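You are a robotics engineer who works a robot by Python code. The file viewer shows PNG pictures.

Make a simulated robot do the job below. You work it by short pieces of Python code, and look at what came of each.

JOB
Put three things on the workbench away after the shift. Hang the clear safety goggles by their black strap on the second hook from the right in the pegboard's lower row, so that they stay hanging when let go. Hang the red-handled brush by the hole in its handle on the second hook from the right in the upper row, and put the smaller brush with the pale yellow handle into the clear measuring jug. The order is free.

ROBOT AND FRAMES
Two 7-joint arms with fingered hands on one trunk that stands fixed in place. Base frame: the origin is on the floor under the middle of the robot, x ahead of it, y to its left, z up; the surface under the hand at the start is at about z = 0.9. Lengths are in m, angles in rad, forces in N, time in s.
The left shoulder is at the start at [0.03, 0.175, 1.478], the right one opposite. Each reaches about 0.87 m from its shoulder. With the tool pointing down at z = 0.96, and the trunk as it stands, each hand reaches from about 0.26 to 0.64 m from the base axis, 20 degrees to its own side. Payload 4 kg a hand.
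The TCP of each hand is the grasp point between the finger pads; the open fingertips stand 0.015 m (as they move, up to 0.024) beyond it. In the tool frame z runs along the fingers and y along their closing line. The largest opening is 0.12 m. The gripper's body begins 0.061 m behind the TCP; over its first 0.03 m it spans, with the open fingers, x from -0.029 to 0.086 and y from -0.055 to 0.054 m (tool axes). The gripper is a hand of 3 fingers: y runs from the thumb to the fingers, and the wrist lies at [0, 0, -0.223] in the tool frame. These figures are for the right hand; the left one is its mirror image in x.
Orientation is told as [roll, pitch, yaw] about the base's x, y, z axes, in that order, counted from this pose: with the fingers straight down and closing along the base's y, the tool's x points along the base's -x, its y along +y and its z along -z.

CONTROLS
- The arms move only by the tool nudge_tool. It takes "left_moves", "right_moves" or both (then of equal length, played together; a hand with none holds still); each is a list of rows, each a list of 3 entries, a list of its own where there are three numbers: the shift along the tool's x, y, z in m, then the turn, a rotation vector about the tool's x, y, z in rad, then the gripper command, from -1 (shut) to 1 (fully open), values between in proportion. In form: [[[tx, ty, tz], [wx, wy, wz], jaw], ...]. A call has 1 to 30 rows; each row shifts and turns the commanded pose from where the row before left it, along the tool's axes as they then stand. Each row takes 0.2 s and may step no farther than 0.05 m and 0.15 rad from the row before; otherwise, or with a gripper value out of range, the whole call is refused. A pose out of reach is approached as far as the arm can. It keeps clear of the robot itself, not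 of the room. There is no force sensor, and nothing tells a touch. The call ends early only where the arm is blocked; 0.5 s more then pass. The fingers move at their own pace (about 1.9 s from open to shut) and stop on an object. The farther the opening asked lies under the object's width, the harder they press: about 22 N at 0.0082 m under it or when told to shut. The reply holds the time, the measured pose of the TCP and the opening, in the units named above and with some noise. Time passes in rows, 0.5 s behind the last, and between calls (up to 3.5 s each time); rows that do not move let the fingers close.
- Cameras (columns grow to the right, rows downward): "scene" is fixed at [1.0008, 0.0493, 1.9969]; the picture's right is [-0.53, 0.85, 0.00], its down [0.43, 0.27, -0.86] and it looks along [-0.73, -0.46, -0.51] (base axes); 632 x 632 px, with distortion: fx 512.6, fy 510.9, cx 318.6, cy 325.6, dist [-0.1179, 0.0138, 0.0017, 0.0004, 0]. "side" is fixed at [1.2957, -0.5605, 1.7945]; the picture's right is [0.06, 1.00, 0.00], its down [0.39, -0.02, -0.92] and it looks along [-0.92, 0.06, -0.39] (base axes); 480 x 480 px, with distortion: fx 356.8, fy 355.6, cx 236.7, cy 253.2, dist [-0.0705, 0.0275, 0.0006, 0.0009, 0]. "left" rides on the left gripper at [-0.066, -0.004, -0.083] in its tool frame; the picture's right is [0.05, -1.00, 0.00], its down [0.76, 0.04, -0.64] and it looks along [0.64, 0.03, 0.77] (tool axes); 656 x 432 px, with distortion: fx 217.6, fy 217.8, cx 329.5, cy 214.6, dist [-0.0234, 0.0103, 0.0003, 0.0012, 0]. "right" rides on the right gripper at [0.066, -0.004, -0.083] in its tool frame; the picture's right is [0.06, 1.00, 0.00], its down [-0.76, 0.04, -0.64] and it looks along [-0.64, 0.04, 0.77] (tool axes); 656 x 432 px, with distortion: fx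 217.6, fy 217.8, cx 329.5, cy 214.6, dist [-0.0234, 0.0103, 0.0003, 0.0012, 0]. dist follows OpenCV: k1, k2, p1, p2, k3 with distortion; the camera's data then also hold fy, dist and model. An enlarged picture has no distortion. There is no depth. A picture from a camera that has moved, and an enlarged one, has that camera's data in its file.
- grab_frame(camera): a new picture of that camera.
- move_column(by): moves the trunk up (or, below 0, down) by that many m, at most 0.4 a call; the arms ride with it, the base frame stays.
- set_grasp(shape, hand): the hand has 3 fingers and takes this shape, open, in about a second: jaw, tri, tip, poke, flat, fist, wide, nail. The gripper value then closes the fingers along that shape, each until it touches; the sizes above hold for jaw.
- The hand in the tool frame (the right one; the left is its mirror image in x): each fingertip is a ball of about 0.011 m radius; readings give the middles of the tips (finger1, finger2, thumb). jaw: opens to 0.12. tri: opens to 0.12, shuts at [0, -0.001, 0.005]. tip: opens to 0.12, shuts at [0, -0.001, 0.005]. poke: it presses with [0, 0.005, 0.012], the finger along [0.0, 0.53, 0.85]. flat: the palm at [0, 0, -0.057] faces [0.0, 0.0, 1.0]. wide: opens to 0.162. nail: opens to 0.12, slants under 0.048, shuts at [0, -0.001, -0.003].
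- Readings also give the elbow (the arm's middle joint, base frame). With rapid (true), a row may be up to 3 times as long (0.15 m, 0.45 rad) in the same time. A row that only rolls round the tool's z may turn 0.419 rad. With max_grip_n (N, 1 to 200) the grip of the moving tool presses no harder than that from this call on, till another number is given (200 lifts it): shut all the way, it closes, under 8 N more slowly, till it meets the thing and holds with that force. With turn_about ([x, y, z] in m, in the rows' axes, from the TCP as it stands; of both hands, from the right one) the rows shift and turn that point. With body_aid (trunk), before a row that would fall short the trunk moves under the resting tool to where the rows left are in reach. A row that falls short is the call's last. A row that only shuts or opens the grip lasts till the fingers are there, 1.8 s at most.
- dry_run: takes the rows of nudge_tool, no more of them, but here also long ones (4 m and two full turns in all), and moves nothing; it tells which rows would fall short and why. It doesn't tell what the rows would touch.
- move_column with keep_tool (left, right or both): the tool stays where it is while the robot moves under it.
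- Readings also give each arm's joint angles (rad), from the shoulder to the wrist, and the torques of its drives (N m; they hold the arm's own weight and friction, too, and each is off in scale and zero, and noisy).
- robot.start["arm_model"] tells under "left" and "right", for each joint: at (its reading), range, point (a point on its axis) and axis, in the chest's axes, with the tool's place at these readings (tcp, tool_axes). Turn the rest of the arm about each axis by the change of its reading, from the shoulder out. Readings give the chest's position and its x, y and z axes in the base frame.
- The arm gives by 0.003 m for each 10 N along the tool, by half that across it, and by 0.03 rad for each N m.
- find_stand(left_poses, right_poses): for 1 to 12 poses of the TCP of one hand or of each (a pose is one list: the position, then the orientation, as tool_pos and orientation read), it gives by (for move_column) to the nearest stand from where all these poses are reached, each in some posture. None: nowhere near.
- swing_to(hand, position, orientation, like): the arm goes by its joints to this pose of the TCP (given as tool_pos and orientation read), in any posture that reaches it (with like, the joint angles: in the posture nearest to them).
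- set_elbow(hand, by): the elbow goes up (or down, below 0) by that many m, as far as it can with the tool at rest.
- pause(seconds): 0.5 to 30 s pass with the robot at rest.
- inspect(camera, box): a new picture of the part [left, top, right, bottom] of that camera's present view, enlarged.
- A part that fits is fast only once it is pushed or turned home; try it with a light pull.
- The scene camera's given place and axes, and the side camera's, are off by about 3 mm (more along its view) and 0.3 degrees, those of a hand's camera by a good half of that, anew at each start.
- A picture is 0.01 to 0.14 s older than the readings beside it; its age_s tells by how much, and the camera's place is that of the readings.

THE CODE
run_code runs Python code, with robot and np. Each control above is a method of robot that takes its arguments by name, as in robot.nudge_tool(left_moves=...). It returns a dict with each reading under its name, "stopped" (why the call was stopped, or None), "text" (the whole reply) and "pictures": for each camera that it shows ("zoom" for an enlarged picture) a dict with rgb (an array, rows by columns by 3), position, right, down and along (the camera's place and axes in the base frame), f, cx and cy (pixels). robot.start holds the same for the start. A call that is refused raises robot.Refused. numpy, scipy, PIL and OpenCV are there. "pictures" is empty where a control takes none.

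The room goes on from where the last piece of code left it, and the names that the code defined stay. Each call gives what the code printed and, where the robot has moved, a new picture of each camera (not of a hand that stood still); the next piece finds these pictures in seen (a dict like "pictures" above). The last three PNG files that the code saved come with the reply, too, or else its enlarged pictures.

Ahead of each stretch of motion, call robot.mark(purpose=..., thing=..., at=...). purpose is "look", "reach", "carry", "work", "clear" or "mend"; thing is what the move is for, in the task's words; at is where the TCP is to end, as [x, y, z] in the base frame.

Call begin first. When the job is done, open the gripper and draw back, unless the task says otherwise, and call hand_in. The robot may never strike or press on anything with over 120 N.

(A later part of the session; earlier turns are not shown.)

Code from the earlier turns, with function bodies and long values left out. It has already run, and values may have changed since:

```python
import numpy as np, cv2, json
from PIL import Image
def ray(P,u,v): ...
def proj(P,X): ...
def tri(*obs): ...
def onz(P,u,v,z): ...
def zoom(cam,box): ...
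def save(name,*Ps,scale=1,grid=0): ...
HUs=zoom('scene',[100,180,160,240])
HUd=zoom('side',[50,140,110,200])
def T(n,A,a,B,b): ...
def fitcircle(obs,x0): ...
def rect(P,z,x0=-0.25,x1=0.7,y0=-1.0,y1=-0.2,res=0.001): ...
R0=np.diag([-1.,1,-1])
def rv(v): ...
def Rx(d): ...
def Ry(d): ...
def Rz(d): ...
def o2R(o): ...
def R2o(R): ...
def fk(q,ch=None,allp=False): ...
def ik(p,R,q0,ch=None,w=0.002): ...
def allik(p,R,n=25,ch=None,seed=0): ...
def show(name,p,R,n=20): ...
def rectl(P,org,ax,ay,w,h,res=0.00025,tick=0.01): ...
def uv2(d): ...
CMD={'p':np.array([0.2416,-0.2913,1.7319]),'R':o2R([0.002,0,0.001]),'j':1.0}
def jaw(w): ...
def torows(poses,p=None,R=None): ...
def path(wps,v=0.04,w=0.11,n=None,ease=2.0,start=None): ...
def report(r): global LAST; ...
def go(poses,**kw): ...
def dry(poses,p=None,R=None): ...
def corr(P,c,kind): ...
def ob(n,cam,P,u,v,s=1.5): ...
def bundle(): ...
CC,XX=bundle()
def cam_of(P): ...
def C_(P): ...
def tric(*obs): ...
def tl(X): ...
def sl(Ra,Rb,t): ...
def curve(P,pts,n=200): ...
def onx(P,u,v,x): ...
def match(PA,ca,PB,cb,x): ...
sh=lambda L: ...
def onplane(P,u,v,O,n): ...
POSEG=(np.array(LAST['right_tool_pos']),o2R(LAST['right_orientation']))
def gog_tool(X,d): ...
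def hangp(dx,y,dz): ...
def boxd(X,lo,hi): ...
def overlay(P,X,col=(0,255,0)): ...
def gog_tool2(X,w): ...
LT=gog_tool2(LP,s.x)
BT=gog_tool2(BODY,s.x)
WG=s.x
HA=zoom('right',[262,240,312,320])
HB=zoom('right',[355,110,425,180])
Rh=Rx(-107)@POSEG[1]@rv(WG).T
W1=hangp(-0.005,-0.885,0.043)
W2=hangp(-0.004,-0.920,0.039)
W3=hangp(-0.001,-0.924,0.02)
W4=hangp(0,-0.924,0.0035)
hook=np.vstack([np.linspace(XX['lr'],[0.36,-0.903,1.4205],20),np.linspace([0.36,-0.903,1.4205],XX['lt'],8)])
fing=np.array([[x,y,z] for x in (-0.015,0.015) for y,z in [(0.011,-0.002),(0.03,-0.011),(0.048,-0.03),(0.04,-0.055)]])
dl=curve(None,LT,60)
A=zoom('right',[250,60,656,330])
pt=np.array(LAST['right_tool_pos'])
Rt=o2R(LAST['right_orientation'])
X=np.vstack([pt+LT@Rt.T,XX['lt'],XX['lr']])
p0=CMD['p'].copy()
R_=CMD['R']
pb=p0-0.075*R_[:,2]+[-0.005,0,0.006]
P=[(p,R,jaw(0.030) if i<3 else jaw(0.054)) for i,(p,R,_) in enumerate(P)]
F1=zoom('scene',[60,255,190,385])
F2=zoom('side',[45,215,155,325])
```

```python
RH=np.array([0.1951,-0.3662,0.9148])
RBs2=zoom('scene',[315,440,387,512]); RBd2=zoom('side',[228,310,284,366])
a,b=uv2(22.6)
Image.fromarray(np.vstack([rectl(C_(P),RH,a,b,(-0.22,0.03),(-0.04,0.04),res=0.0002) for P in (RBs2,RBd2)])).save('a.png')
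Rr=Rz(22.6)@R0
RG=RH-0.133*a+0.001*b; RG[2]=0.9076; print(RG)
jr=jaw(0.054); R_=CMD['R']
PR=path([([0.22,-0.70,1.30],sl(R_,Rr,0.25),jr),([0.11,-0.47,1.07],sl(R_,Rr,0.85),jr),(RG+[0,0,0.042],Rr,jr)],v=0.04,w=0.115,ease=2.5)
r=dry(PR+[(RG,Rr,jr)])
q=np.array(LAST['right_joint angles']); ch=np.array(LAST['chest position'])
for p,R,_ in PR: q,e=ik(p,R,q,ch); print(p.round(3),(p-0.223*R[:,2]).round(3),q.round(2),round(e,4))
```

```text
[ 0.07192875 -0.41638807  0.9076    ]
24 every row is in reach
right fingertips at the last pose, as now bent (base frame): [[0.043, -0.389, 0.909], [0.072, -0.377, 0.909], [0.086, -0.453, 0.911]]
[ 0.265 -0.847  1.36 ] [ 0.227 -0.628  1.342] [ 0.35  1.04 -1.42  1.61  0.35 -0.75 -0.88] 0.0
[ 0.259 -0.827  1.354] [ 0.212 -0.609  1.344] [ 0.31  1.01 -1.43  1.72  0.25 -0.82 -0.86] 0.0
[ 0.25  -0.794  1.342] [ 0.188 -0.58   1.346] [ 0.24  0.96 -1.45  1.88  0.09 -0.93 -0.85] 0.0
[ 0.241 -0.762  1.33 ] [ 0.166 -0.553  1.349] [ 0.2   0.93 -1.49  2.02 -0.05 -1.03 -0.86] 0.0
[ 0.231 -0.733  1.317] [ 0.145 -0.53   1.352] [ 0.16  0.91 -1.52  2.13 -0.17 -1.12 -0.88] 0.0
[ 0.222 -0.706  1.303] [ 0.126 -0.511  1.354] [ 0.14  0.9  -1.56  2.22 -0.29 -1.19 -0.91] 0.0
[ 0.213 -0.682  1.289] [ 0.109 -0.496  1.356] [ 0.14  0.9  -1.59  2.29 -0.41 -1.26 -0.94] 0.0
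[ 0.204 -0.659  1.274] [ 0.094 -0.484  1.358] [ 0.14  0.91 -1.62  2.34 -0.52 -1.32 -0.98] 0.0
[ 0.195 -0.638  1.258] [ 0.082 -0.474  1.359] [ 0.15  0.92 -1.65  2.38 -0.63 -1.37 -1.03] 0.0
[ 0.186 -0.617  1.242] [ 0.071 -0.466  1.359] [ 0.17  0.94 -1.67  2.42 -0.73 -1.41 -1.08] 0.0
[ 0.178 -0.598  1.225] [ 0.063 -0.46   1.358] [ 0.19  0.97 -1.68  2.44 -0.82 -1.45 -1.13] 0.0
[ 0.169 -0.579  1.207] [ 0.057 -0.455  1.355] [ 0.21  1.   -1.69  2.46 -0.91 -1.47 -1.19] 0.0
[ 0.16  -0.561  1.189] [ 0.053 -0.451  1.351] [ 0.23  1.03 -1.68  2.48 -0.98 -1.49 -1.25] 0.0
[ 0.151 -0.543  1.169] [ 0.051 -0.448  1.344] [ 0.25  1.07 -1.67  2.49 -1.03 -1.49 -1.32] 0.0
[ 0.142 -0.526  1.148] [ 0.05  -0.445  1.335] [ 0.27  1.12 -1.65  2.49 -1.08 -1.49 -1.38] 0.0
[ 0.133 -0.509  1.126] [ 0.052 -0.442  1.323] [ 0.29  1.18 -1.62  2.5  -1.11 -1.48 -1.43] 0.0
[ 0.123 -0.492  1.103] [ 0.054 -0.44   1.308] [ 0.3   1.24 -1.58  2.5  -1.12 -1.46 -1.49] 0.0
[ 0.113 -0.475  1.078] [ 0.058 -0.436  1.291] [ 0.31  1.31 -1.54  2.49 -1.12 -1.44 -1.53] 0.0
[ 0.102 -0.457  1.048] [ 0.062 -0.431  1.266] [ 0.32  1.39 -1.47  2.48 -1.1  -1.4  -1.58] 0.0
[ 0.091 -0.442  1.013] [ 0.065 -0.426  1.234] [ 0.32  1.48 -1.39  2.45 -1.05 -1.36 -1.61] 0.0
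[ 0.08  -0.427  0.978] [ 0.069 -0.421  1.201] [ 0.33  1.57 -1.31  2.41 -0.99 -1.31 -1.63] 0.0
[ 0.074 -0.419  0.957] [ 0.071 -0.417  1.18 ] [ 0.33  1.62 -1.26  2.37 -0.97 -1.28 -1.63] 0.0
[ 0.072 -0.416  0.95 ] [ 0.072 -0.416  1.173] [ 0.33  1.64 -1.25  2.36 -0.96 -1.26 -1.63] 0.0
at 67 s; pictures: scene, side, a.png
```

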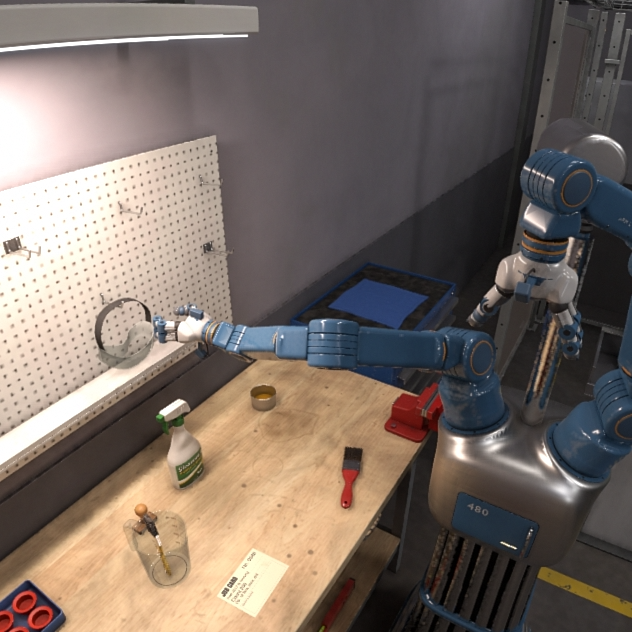

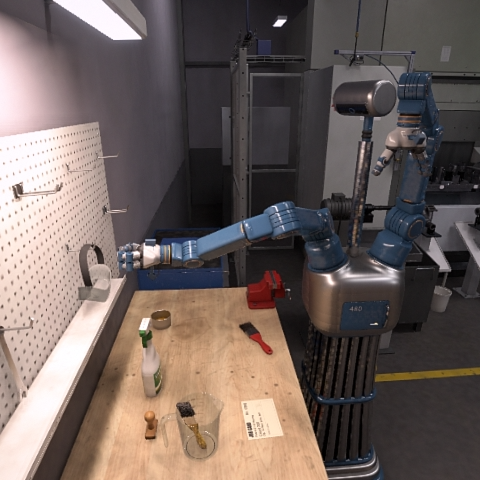

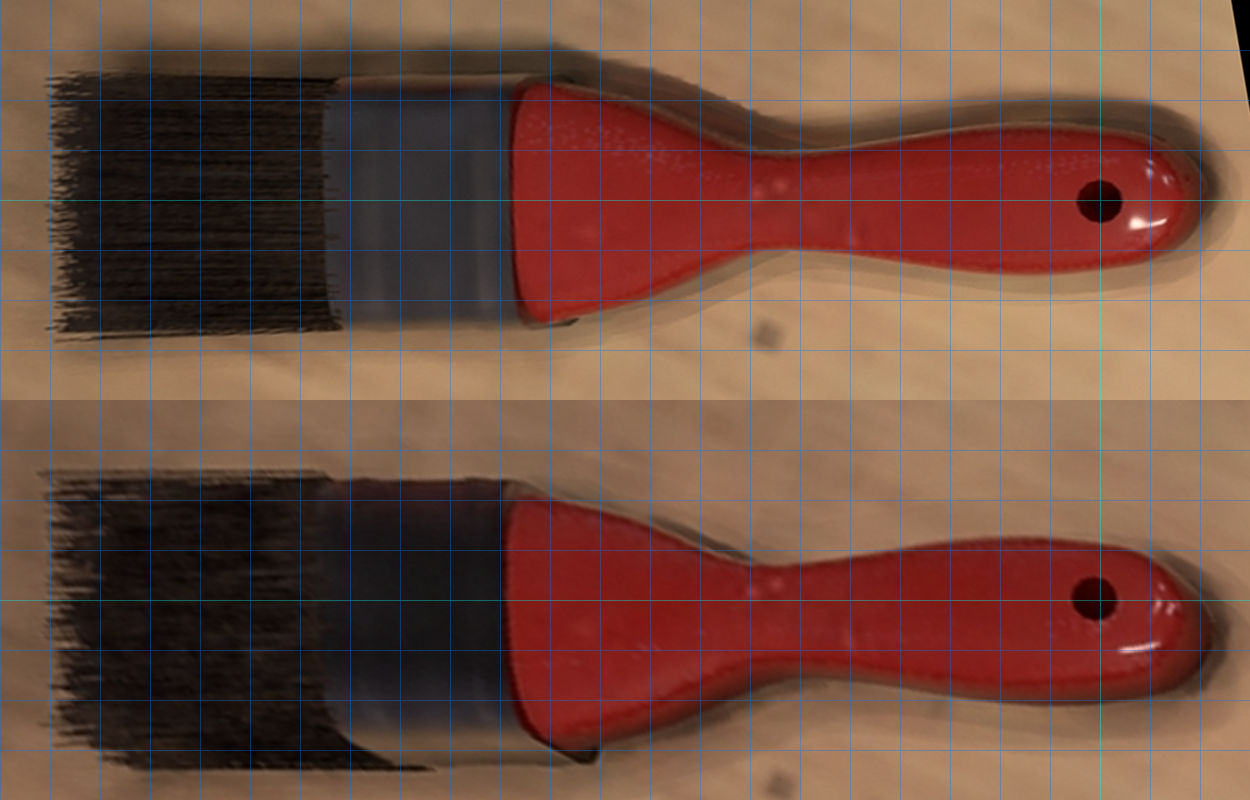

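```python
RG=RH-0.133*a+0.0006*b; RG[2]=0.9076
PR=path([([0.235,-0.735,1.29],sl(R_,Rr,0.30),jr),([0.145,-0.56,1.07],sl(R_,Rr,0.85),jr),(RG+[0.008,-0.02,0.068],Rr,jr),(RG+[0,0,0.036],Rr,jr)],v=0.04,w=0.115,ease=2.5)
q=np.array(LAST['right_joint angles']); m=0
for p,R,_ in PR: q,e=ik(p,R,q,ch); m=max(m,q[3])
print('max elbow',m)
r=dry(PR)
if r.get('every row is in reach') is not None or 'every row' in r['text']:
    robot.mark(purpose='reach',thing='red-handled brush',at=RG.round(4).tolist())
    r=go(PR)
    A=zoom('right',[210,40,470,320]); F1=zoom('scene',[315,425,395,505]); F2=zoom('side',[215,295,285,365])
    save('a.png',A,scale=1.5); save('c.png',F1,F2)
```

```text
max elbow 2.353152076304673
25 every row is in reach
right fingertips at the last pose, as now bent (base frame): [[0.043, -0.389, 0.946], [0.071, -0.377, 0.946], [0.086, -0.453, 0.948]]
t 72.3 stopped None pos [ 0.0708 -0.4167  0.9459] ori [-0.001, -0.001, 0.393] w 0.0535
  err [-0.0013  0.0001  0.0023] [-0.0005 -0.0013 -0.0014] q [0.356, 1.587, -1.21, 2.351, -0.955, -1.21, -1.67] tq [-3.2, -12.64, -3.26, 2.79, 0.03, 0.04, -0.03]
  tips [[0.0151, 0.0372, -0.001], [-0.0162, 0.0373, -0.0009], [0.0002, -0.0393, -0.0032]] elbow [0.3286, -0.3069, 1.297] chest [0.0008, 0.0005, 1.3633]
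at 72 s; pictures: scene, right, side, a.png, c.png
```

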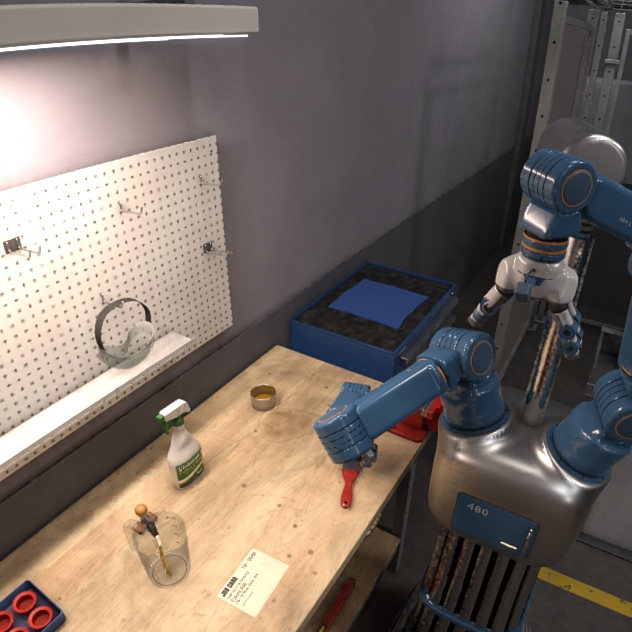

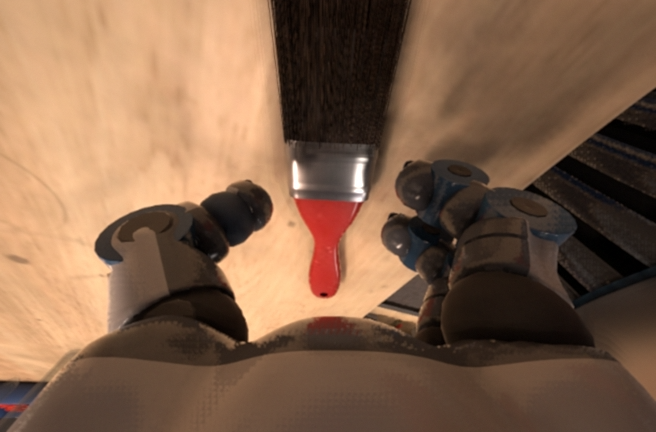

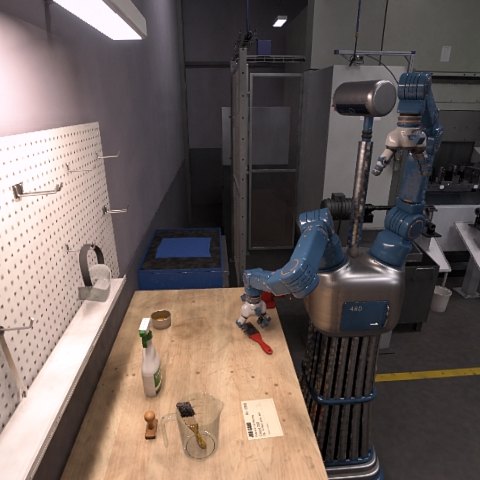

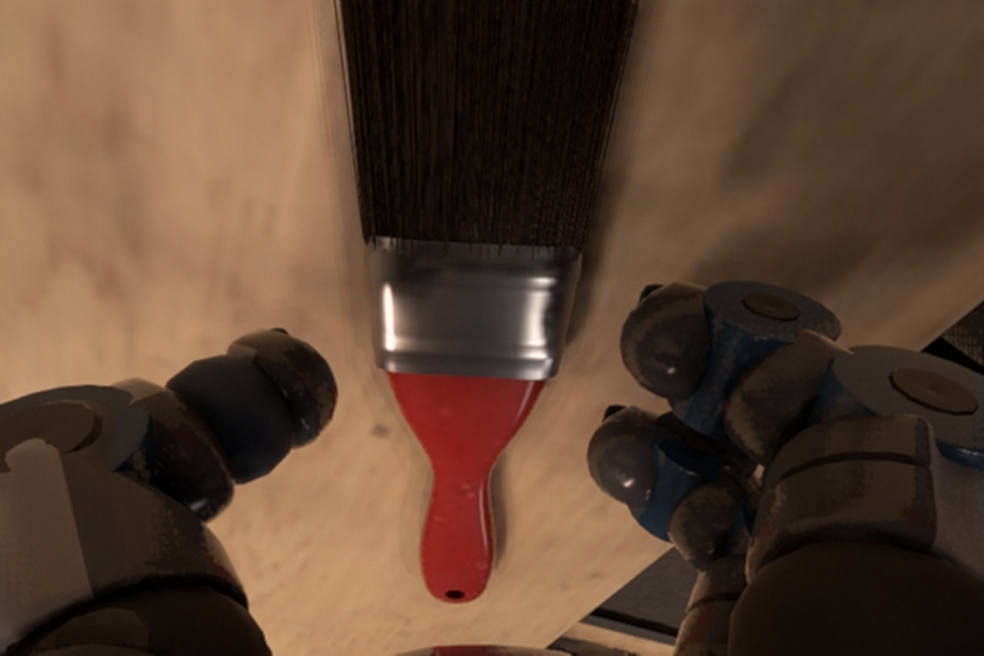

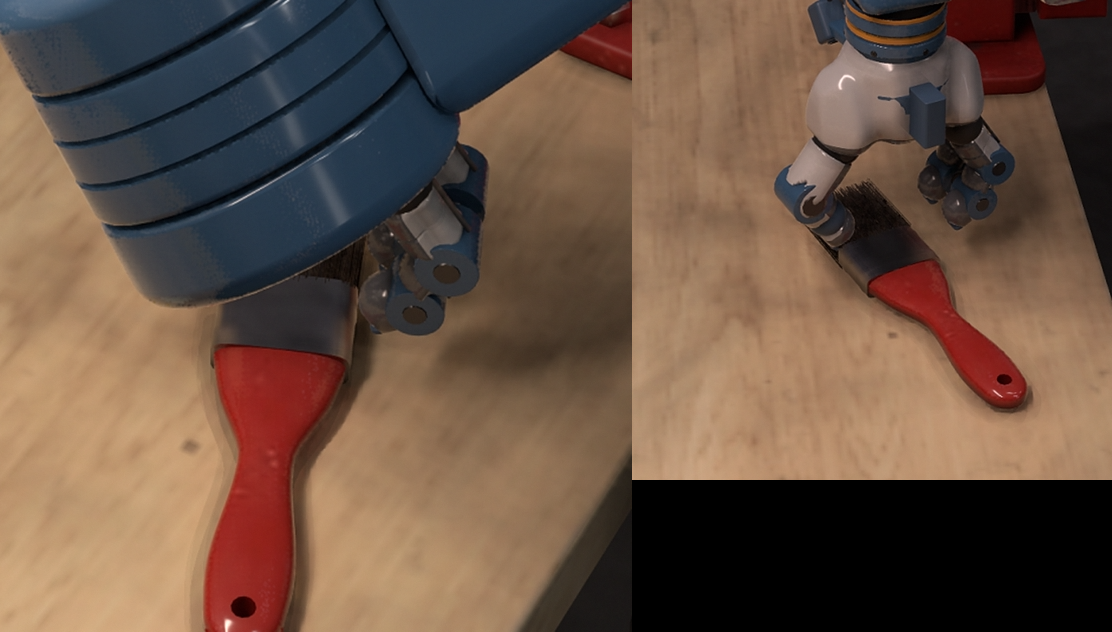

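```python
pt=np.array(LAST['right_tool_pos']); Rt=o2R(LAST['right_orientation'])
AC=C_(A)
im=rectl(AC,[pt[0],pt[1],0.9135],-Rt[:,0],Rt[:,1],(-0.05,0.17),(-0.04,0.04),res=0.0002)
Image.fromarray(np.clip(im*1.5,0,255).astype(np.uint8)).save('a.png')
print('hole',tl(onz(AC,455/1.5,594/1.5,0.9148)),tl(RH))
for u,v in [(372,252),(582,257),(377,362),(561,368)]: print(tl(onz(AC,u/1.5,v/1.5,0.9125)))
```

```text
hole [-0.1328 -0.0009  0.0312] [-0.1341 -0.0009  0.0312]
[ 0.0135 -0.0258  0.0334]
[0.015  0.0235 0.0334]
[-0.0178 -0.0265  0.0334]
[-0.017   0.0241  0.0334]
at 72 s; pictures: a.png
```

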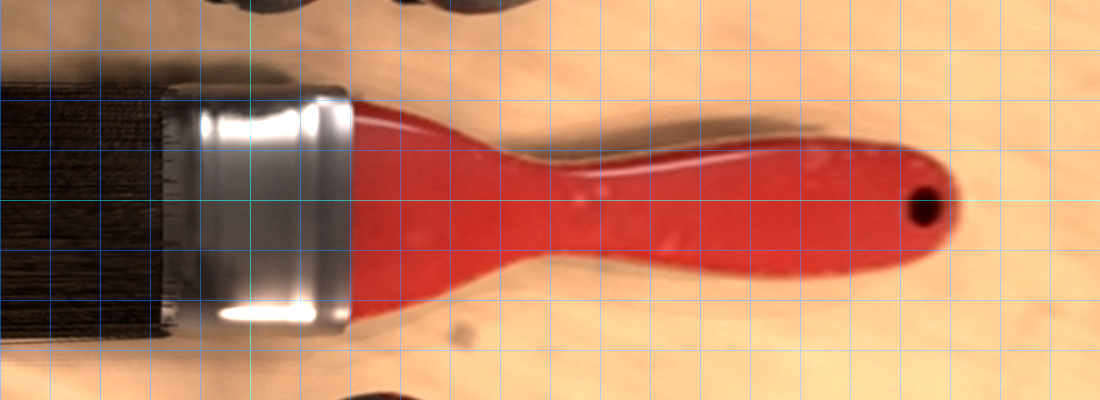

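```python
RG=RG-0.0004*b; RG[2]=0.9078
P=path([(RG+[0,0,0.008],Rr,jr),(RG,Rr,jr)],v=0.009,ease=2.5)
r=go(P+[P[-1]])
r=go([(RG.copy(),Rr,jaw(0.045))]*3)
A=zoom('right',[210,60,470,340]); F2=zoom('side',[220,300,285,365])
save('a.png',A,scale=1.5); save('c.png',F2)
```

```text
t 74.0 stopped None pos [ 0.0722 -0.4171  0.9096] ori [-0.006, -0.002, 0.393] w 0.0529
  err [-0.      0.      0.0018] [-0.0048 -0.0041 -0.0015] q [0.389, 1.639, -1.141, 2.271, -0.876, -1.173, -1.665] tq [-3.23, -10.99, -2.07, 2.87, -0.16, 0.03, -0.05]
  tips [[0.0151, 0.0372, -0.001], [-0.0162, 0.0373, -0.0009], [0.0002, -0.0393, -0.0032]] elbow [0.3239, -0.3077, 1.2711] chest [0.0008, 0.0008, 1.3634]
t 75.4 stopped None pos [ 0.0717 -0.417   0.9091] ori [-0.002, -0.002, 0.393] w 0.048
  err [-0.0005  0.0001  0.0013] [-0.0011 -0.0026 -0.0014] q [0.391, 1.642, -1.14, 2.267, -0.88, -1.169, -1.662] tq [-3.04, -12.86, -3.33, 2.81, 0.04, 0.04, -0.03]
  tips [[0.0143, 0.0339, -0.0028], [-0.016, 0.0349, -0.0023], [0.0004, -0.0347, -0.0051]] elbow [0.3233, -0.3074, 1.271] chest [0.0008, 0.0005, 1.3633]
at 75 s; pictures: scene, right, side, a.png, c.png
```

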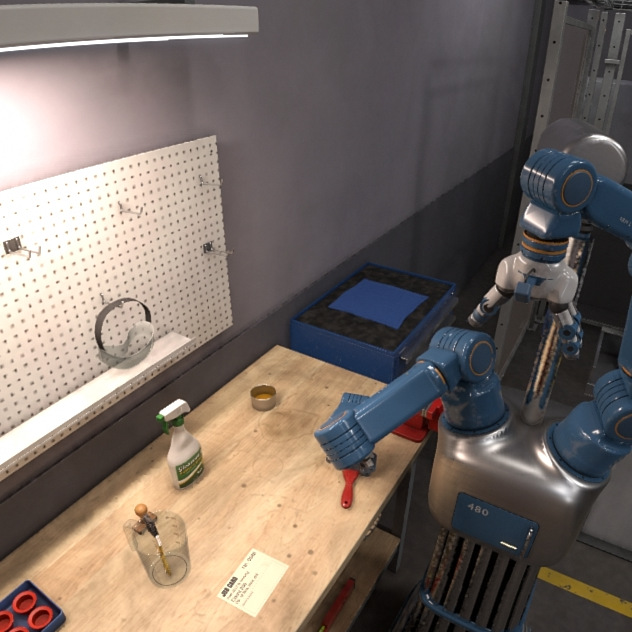

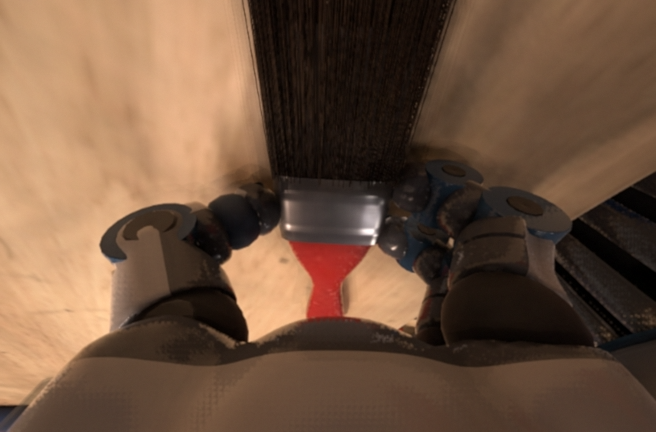

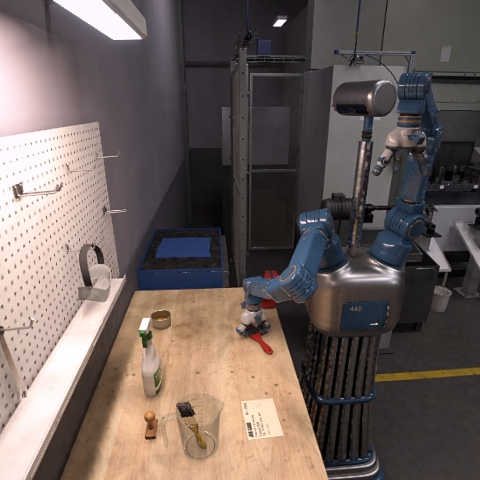

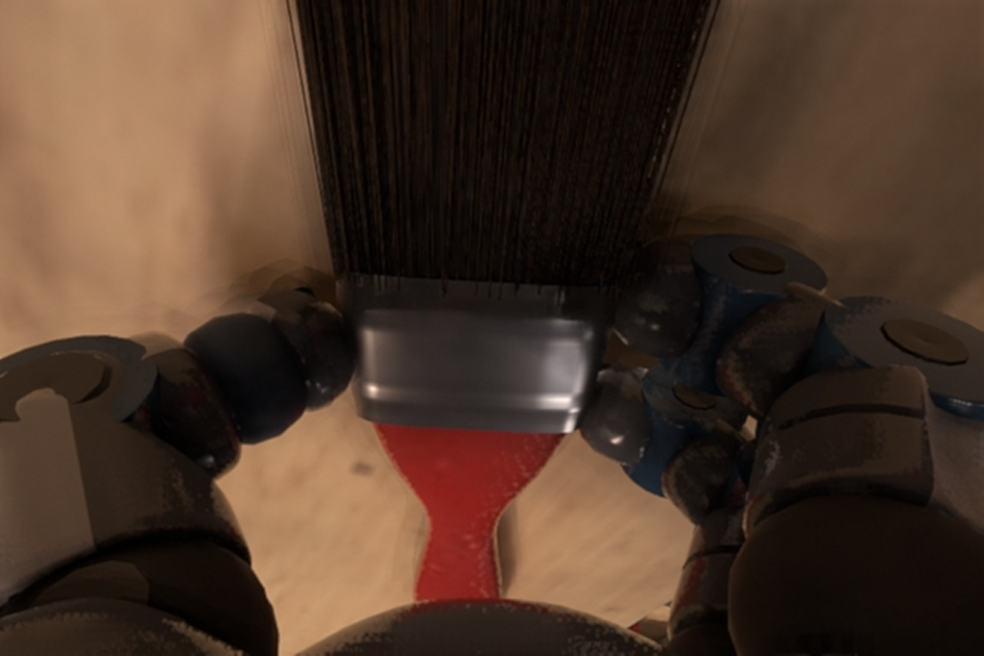

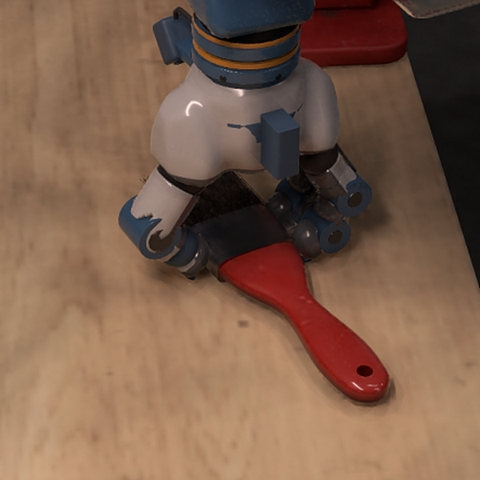

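```python
robot.mark(purpose='carry',thing='red-handled brush',at=[0.24,-0.80,1.61])
j=jaw(0.045)
P=[(RG+[0,0,z],Rr,j) for z in (0.001,0.003,0.006,0.010,0.015,0.020,0.024,0.026)]
r=go(P)
A2=zoom('right',[210,60,470,340]); F1=zoom('scene',[315,435,390,510]); F2=zoom('side',[220,297,285,362])
save('a.png',A2,scale=1.5); save('c.png',F1,F2)
```

```text
t 77.5 stopped None pos [ 0.072  -0.4169  0.9348] ori [0.0, -0.002, 0.393] w 0.0474
  err [-0.0002  0.0002  0.001 ] [ 0.0008 -0.0018 -0.0014] q [0.363, 1.604, -1.192, 2.33, -0.935, -1.203, -1.663] tq [-3.61, -13.36, -3.69, 3.3, -0.02, -0.04, -0.02]
  tips [[0.0143, 0.0339, -0.0028], [-0.0165, 0.034, -0.0028], [0.0004, -0.0347, -0.0051]] elbow [0.3277, -0.3089, 1.2851] chest [0.0004, -0.0009, 1.3616]
at 77 s; pictures: scene, right, side, a.png, c.png
```

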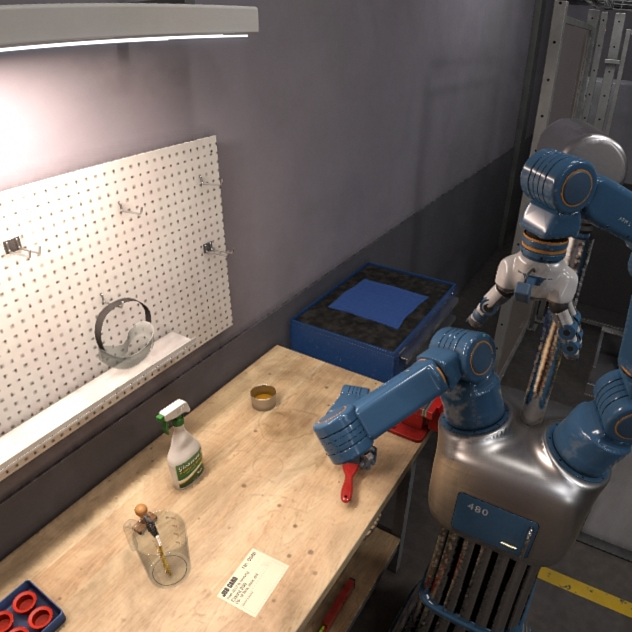

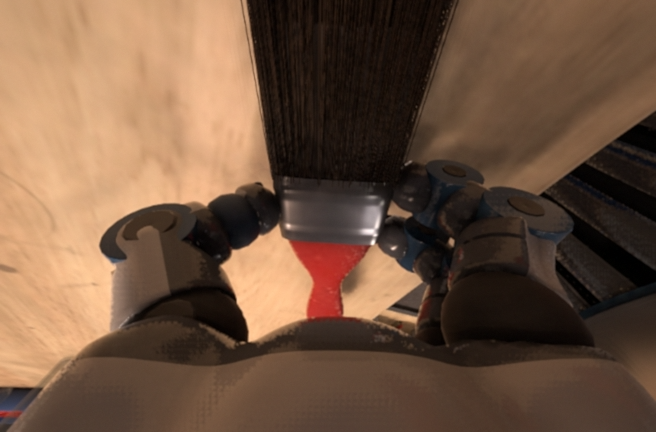

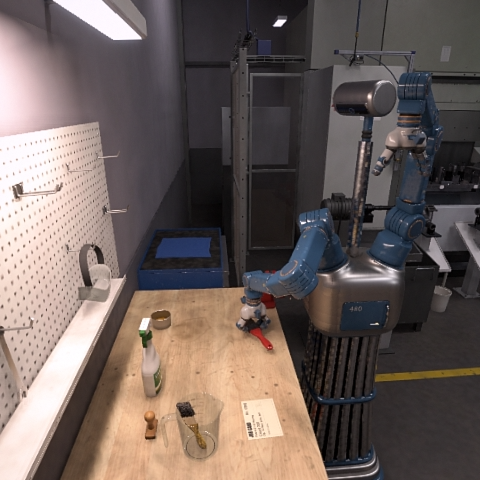

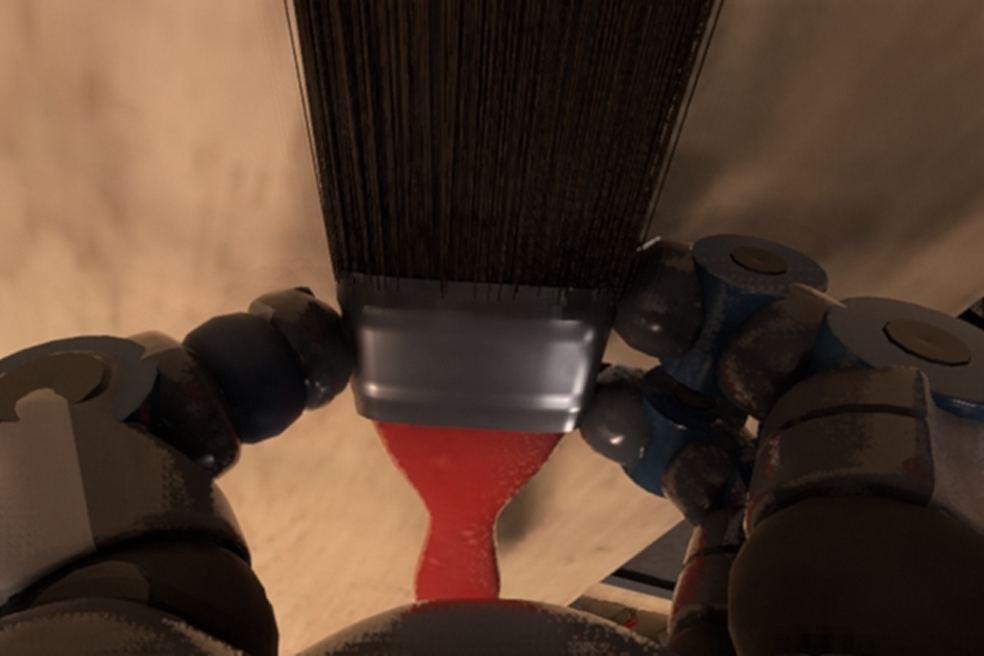

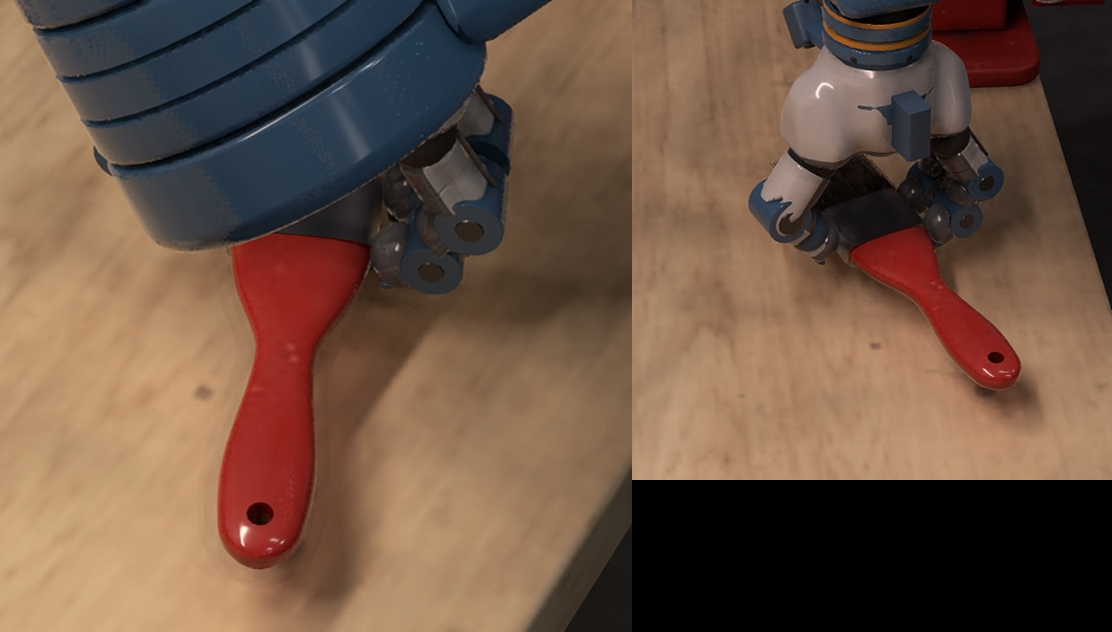

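```python
pt=np.array(LAST['right_tool_pos']); Rt=o2R(LAST['right_orientation'])
X,e=tric((F1,260,514),(F2,996-632,358)); print(X,tl(X),e)
j=jaw(0.0418)
P=[(RG+[0,0,z],Rr,j) for z in (0.027,0.030,0.034,0.037)]
r=go(P)
A3=zoom('right',[210,60,470,340]); F1=zoom('scene',[315,435,390,510]); F2=zoom('side',[220,297,285,362])
save('a.png',A3,scale=1.5); save('c.png',F1,F2)
```

```text
[ 0.1957 -0.3667  0.9384] [-0.1335 -0.001  -0.0033] [0.0001, 0.0001]
t 78.6 stopped None pos [ 0.0711 -0.4166  0.946 ] ori [-0.002, -0.002, 0.393] w 0.0463
  err [-0.0011  0.0005  0.0012] [-0.0011 -0.0026 -0.0014] q [0.354, 1.583, -1.213, 2.354, -0.958, -1.211, -1.67] tq [-3.45, -13.28, -3.54, 2.73, -0.05, 0.06, -0.01]
  tips [[0.0143, 0.0339, -0.0028], [-0.0165, 0.034, -0.0028], [-0.0001, -0.034, -0.0049]] elbow [0.3293, -0.3073, 1.2938] chest [0.0005, -0.0009, 1.3617]
at 79 s; pictures: scene, right, side, a.png, c.png
```

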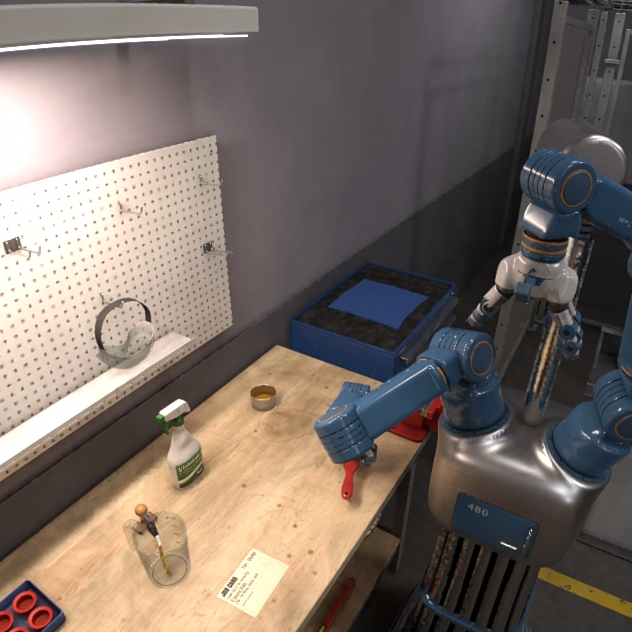

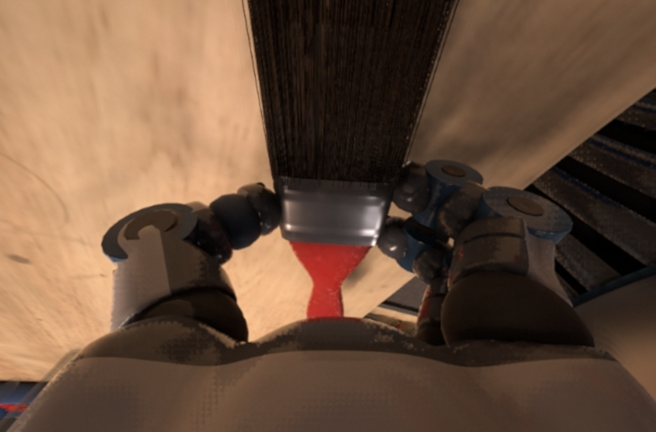

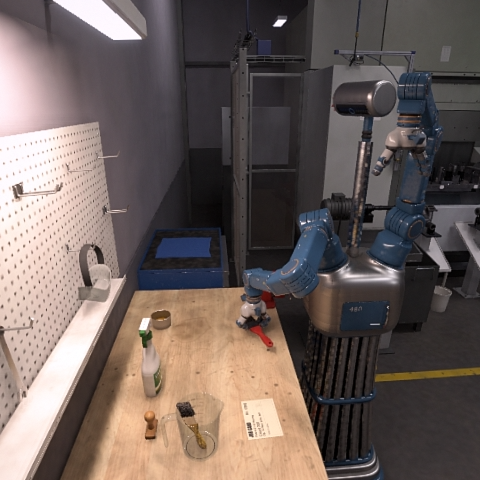

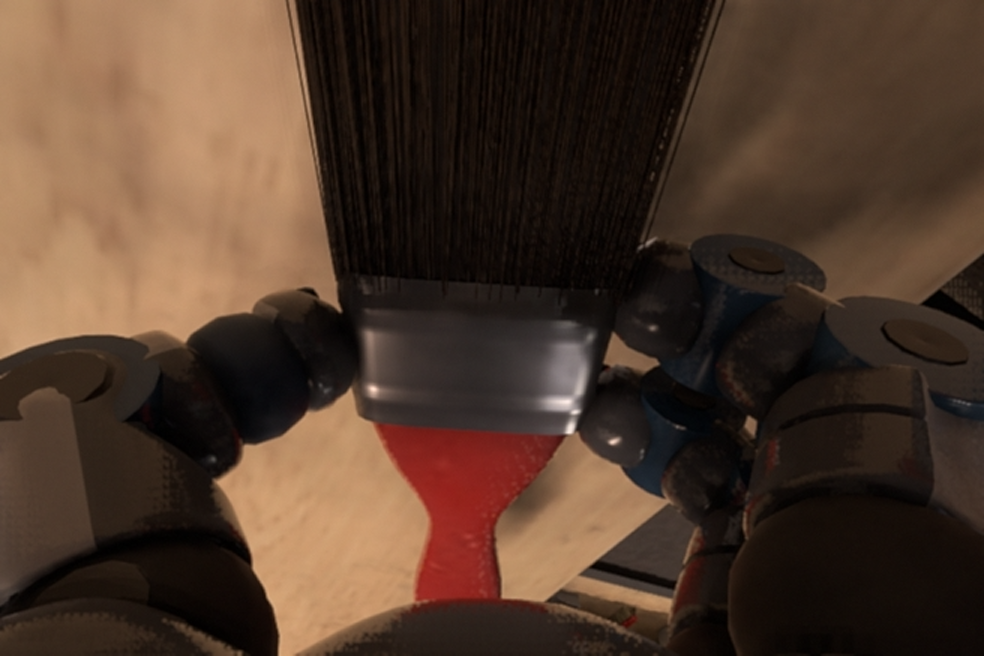

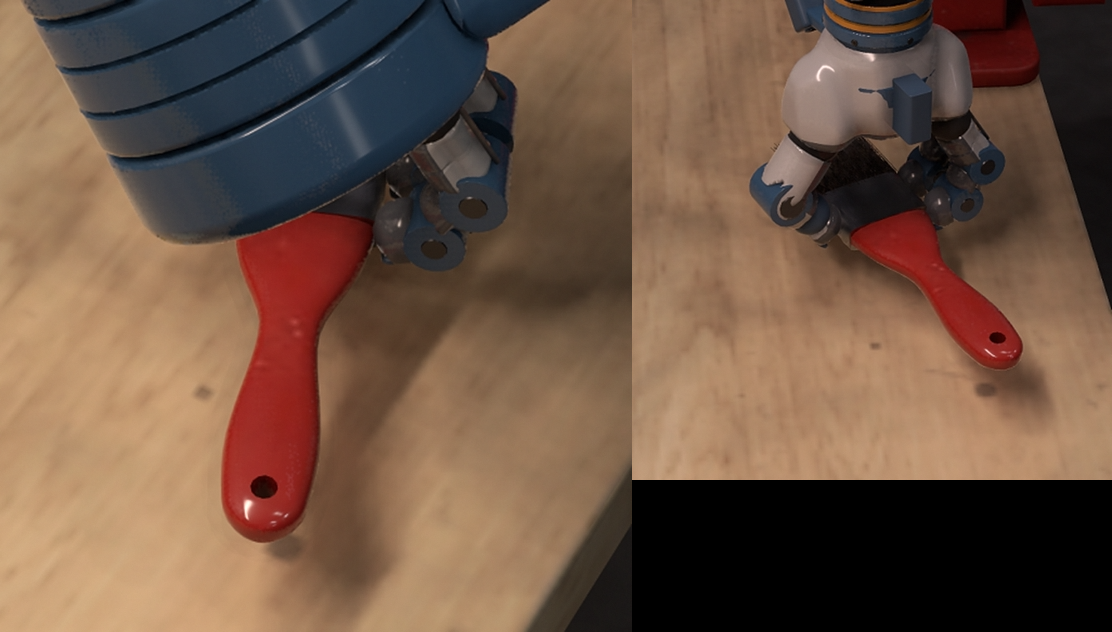

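```python
pt=np.array(LAST['right_tool_pos']); Rt=o2R(LAST['right_orientation'])
X,e=tric((F1,264,487),(F2,998-632,338)); print(X,tl(X),e)
CC,XX=bundle()
HU1=zoom('scene',[122,195,152,225]); HU2=zoom('side',[80,155,105,180])
save('a.png',HU1,HU2)
UT=tric((HUs,440,291),(HUd,997-632,191))[0]; UB=tric((HUs,428,358),(HUd,981-632,238))[0]; UR=tric((HUs,236,324),(HUd,792-632,251))[0]
print(UT,UB,UR)
save('b.png',overlay(HU1,[UT,UB]),overlay(HU2,[UT,UB]))
print(proj(C_(HU1),[UT,UB]),proj(C_(HU2),[UT,UB])+[632,0],HU1['f'],HU2['f'])
```

```text
[ 0.1951 -0.3661  0.9507] [-0.1339 -0.0008 -0.0044] [0.0001, 0.0001]
scene [ 0.0011 -0.0001 -0.0025  0.0015  0.0025 -0.0015]
side [ 0.0003 -0.      0.002  -0.0001 -0.0009  0.0016]
right [-0.0006  0.0014  0.002  -0.0007 -0.0029 -0.    ]
left [-0.0002 -0.0001  0.0004 -0.     -0.0014 -0.0002]
k1 [ 0.1326 -0.423   0.901 ] [0.0008 0.0006 0.0008]
k2 [ 0.3201 -0.4433  0.9011] [0.0006 0.0006 0.0008]
k3 [ 0.4005 -0.406   0.9012] [0.0007 0.0006 0.0008]
k4 [ 0.2853 -0.5747  0.9011] [0.0008 0.0007 0.0008]
k5 [ 0.2882 -0.5158  0.9011] [0.0006 0.0006 0.0008]
lr [ 0.3597 -0.9708  1.4171] [0.0008 0.0011 0.0008]
lt [ 0.3595 -0.894   1.4388] [0.0012 0.0012 0.001 ]
nz [ 0.4054 -0.7867  1.1584] [0.0015 0.0013 0.0015]
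rh [ 0.195  -0.3662  0.9151] [0.0007 0.0006 0.0008]
sft [ 0.22   -0.6616  0.9447] [0.0016 0.001  0.0017]
snt [ 0.3747 -0.6637  0.9453] [0.001  0.0008 0.0013]
ur [ 0.2581 -0.9712  1.6206] [0.001  0.0012 0.0012]
ut [ 0.258  -0.8942  1.6416] [0.0011 0.0011 0.0012]
yh [ 0.2607 -0.469   0.9117] [0.0005 0.0005 0.0009]
[('f2', 'scene', [0.2, 1.3])]
[ 0.2581 -0.8942  1.6416] [ 0.2584 -0.9024  1.6245] [ 0.2579 -0.9715  1.6206]
[[385.11602257 275.2649422 ]
 [368.04802805 368.89280308]] [[918.01495869 177.44401433]
 [888.58508529 267.58663579]] 7053.7 5110.0
at 79 s; pictures: a.png, b.png
```

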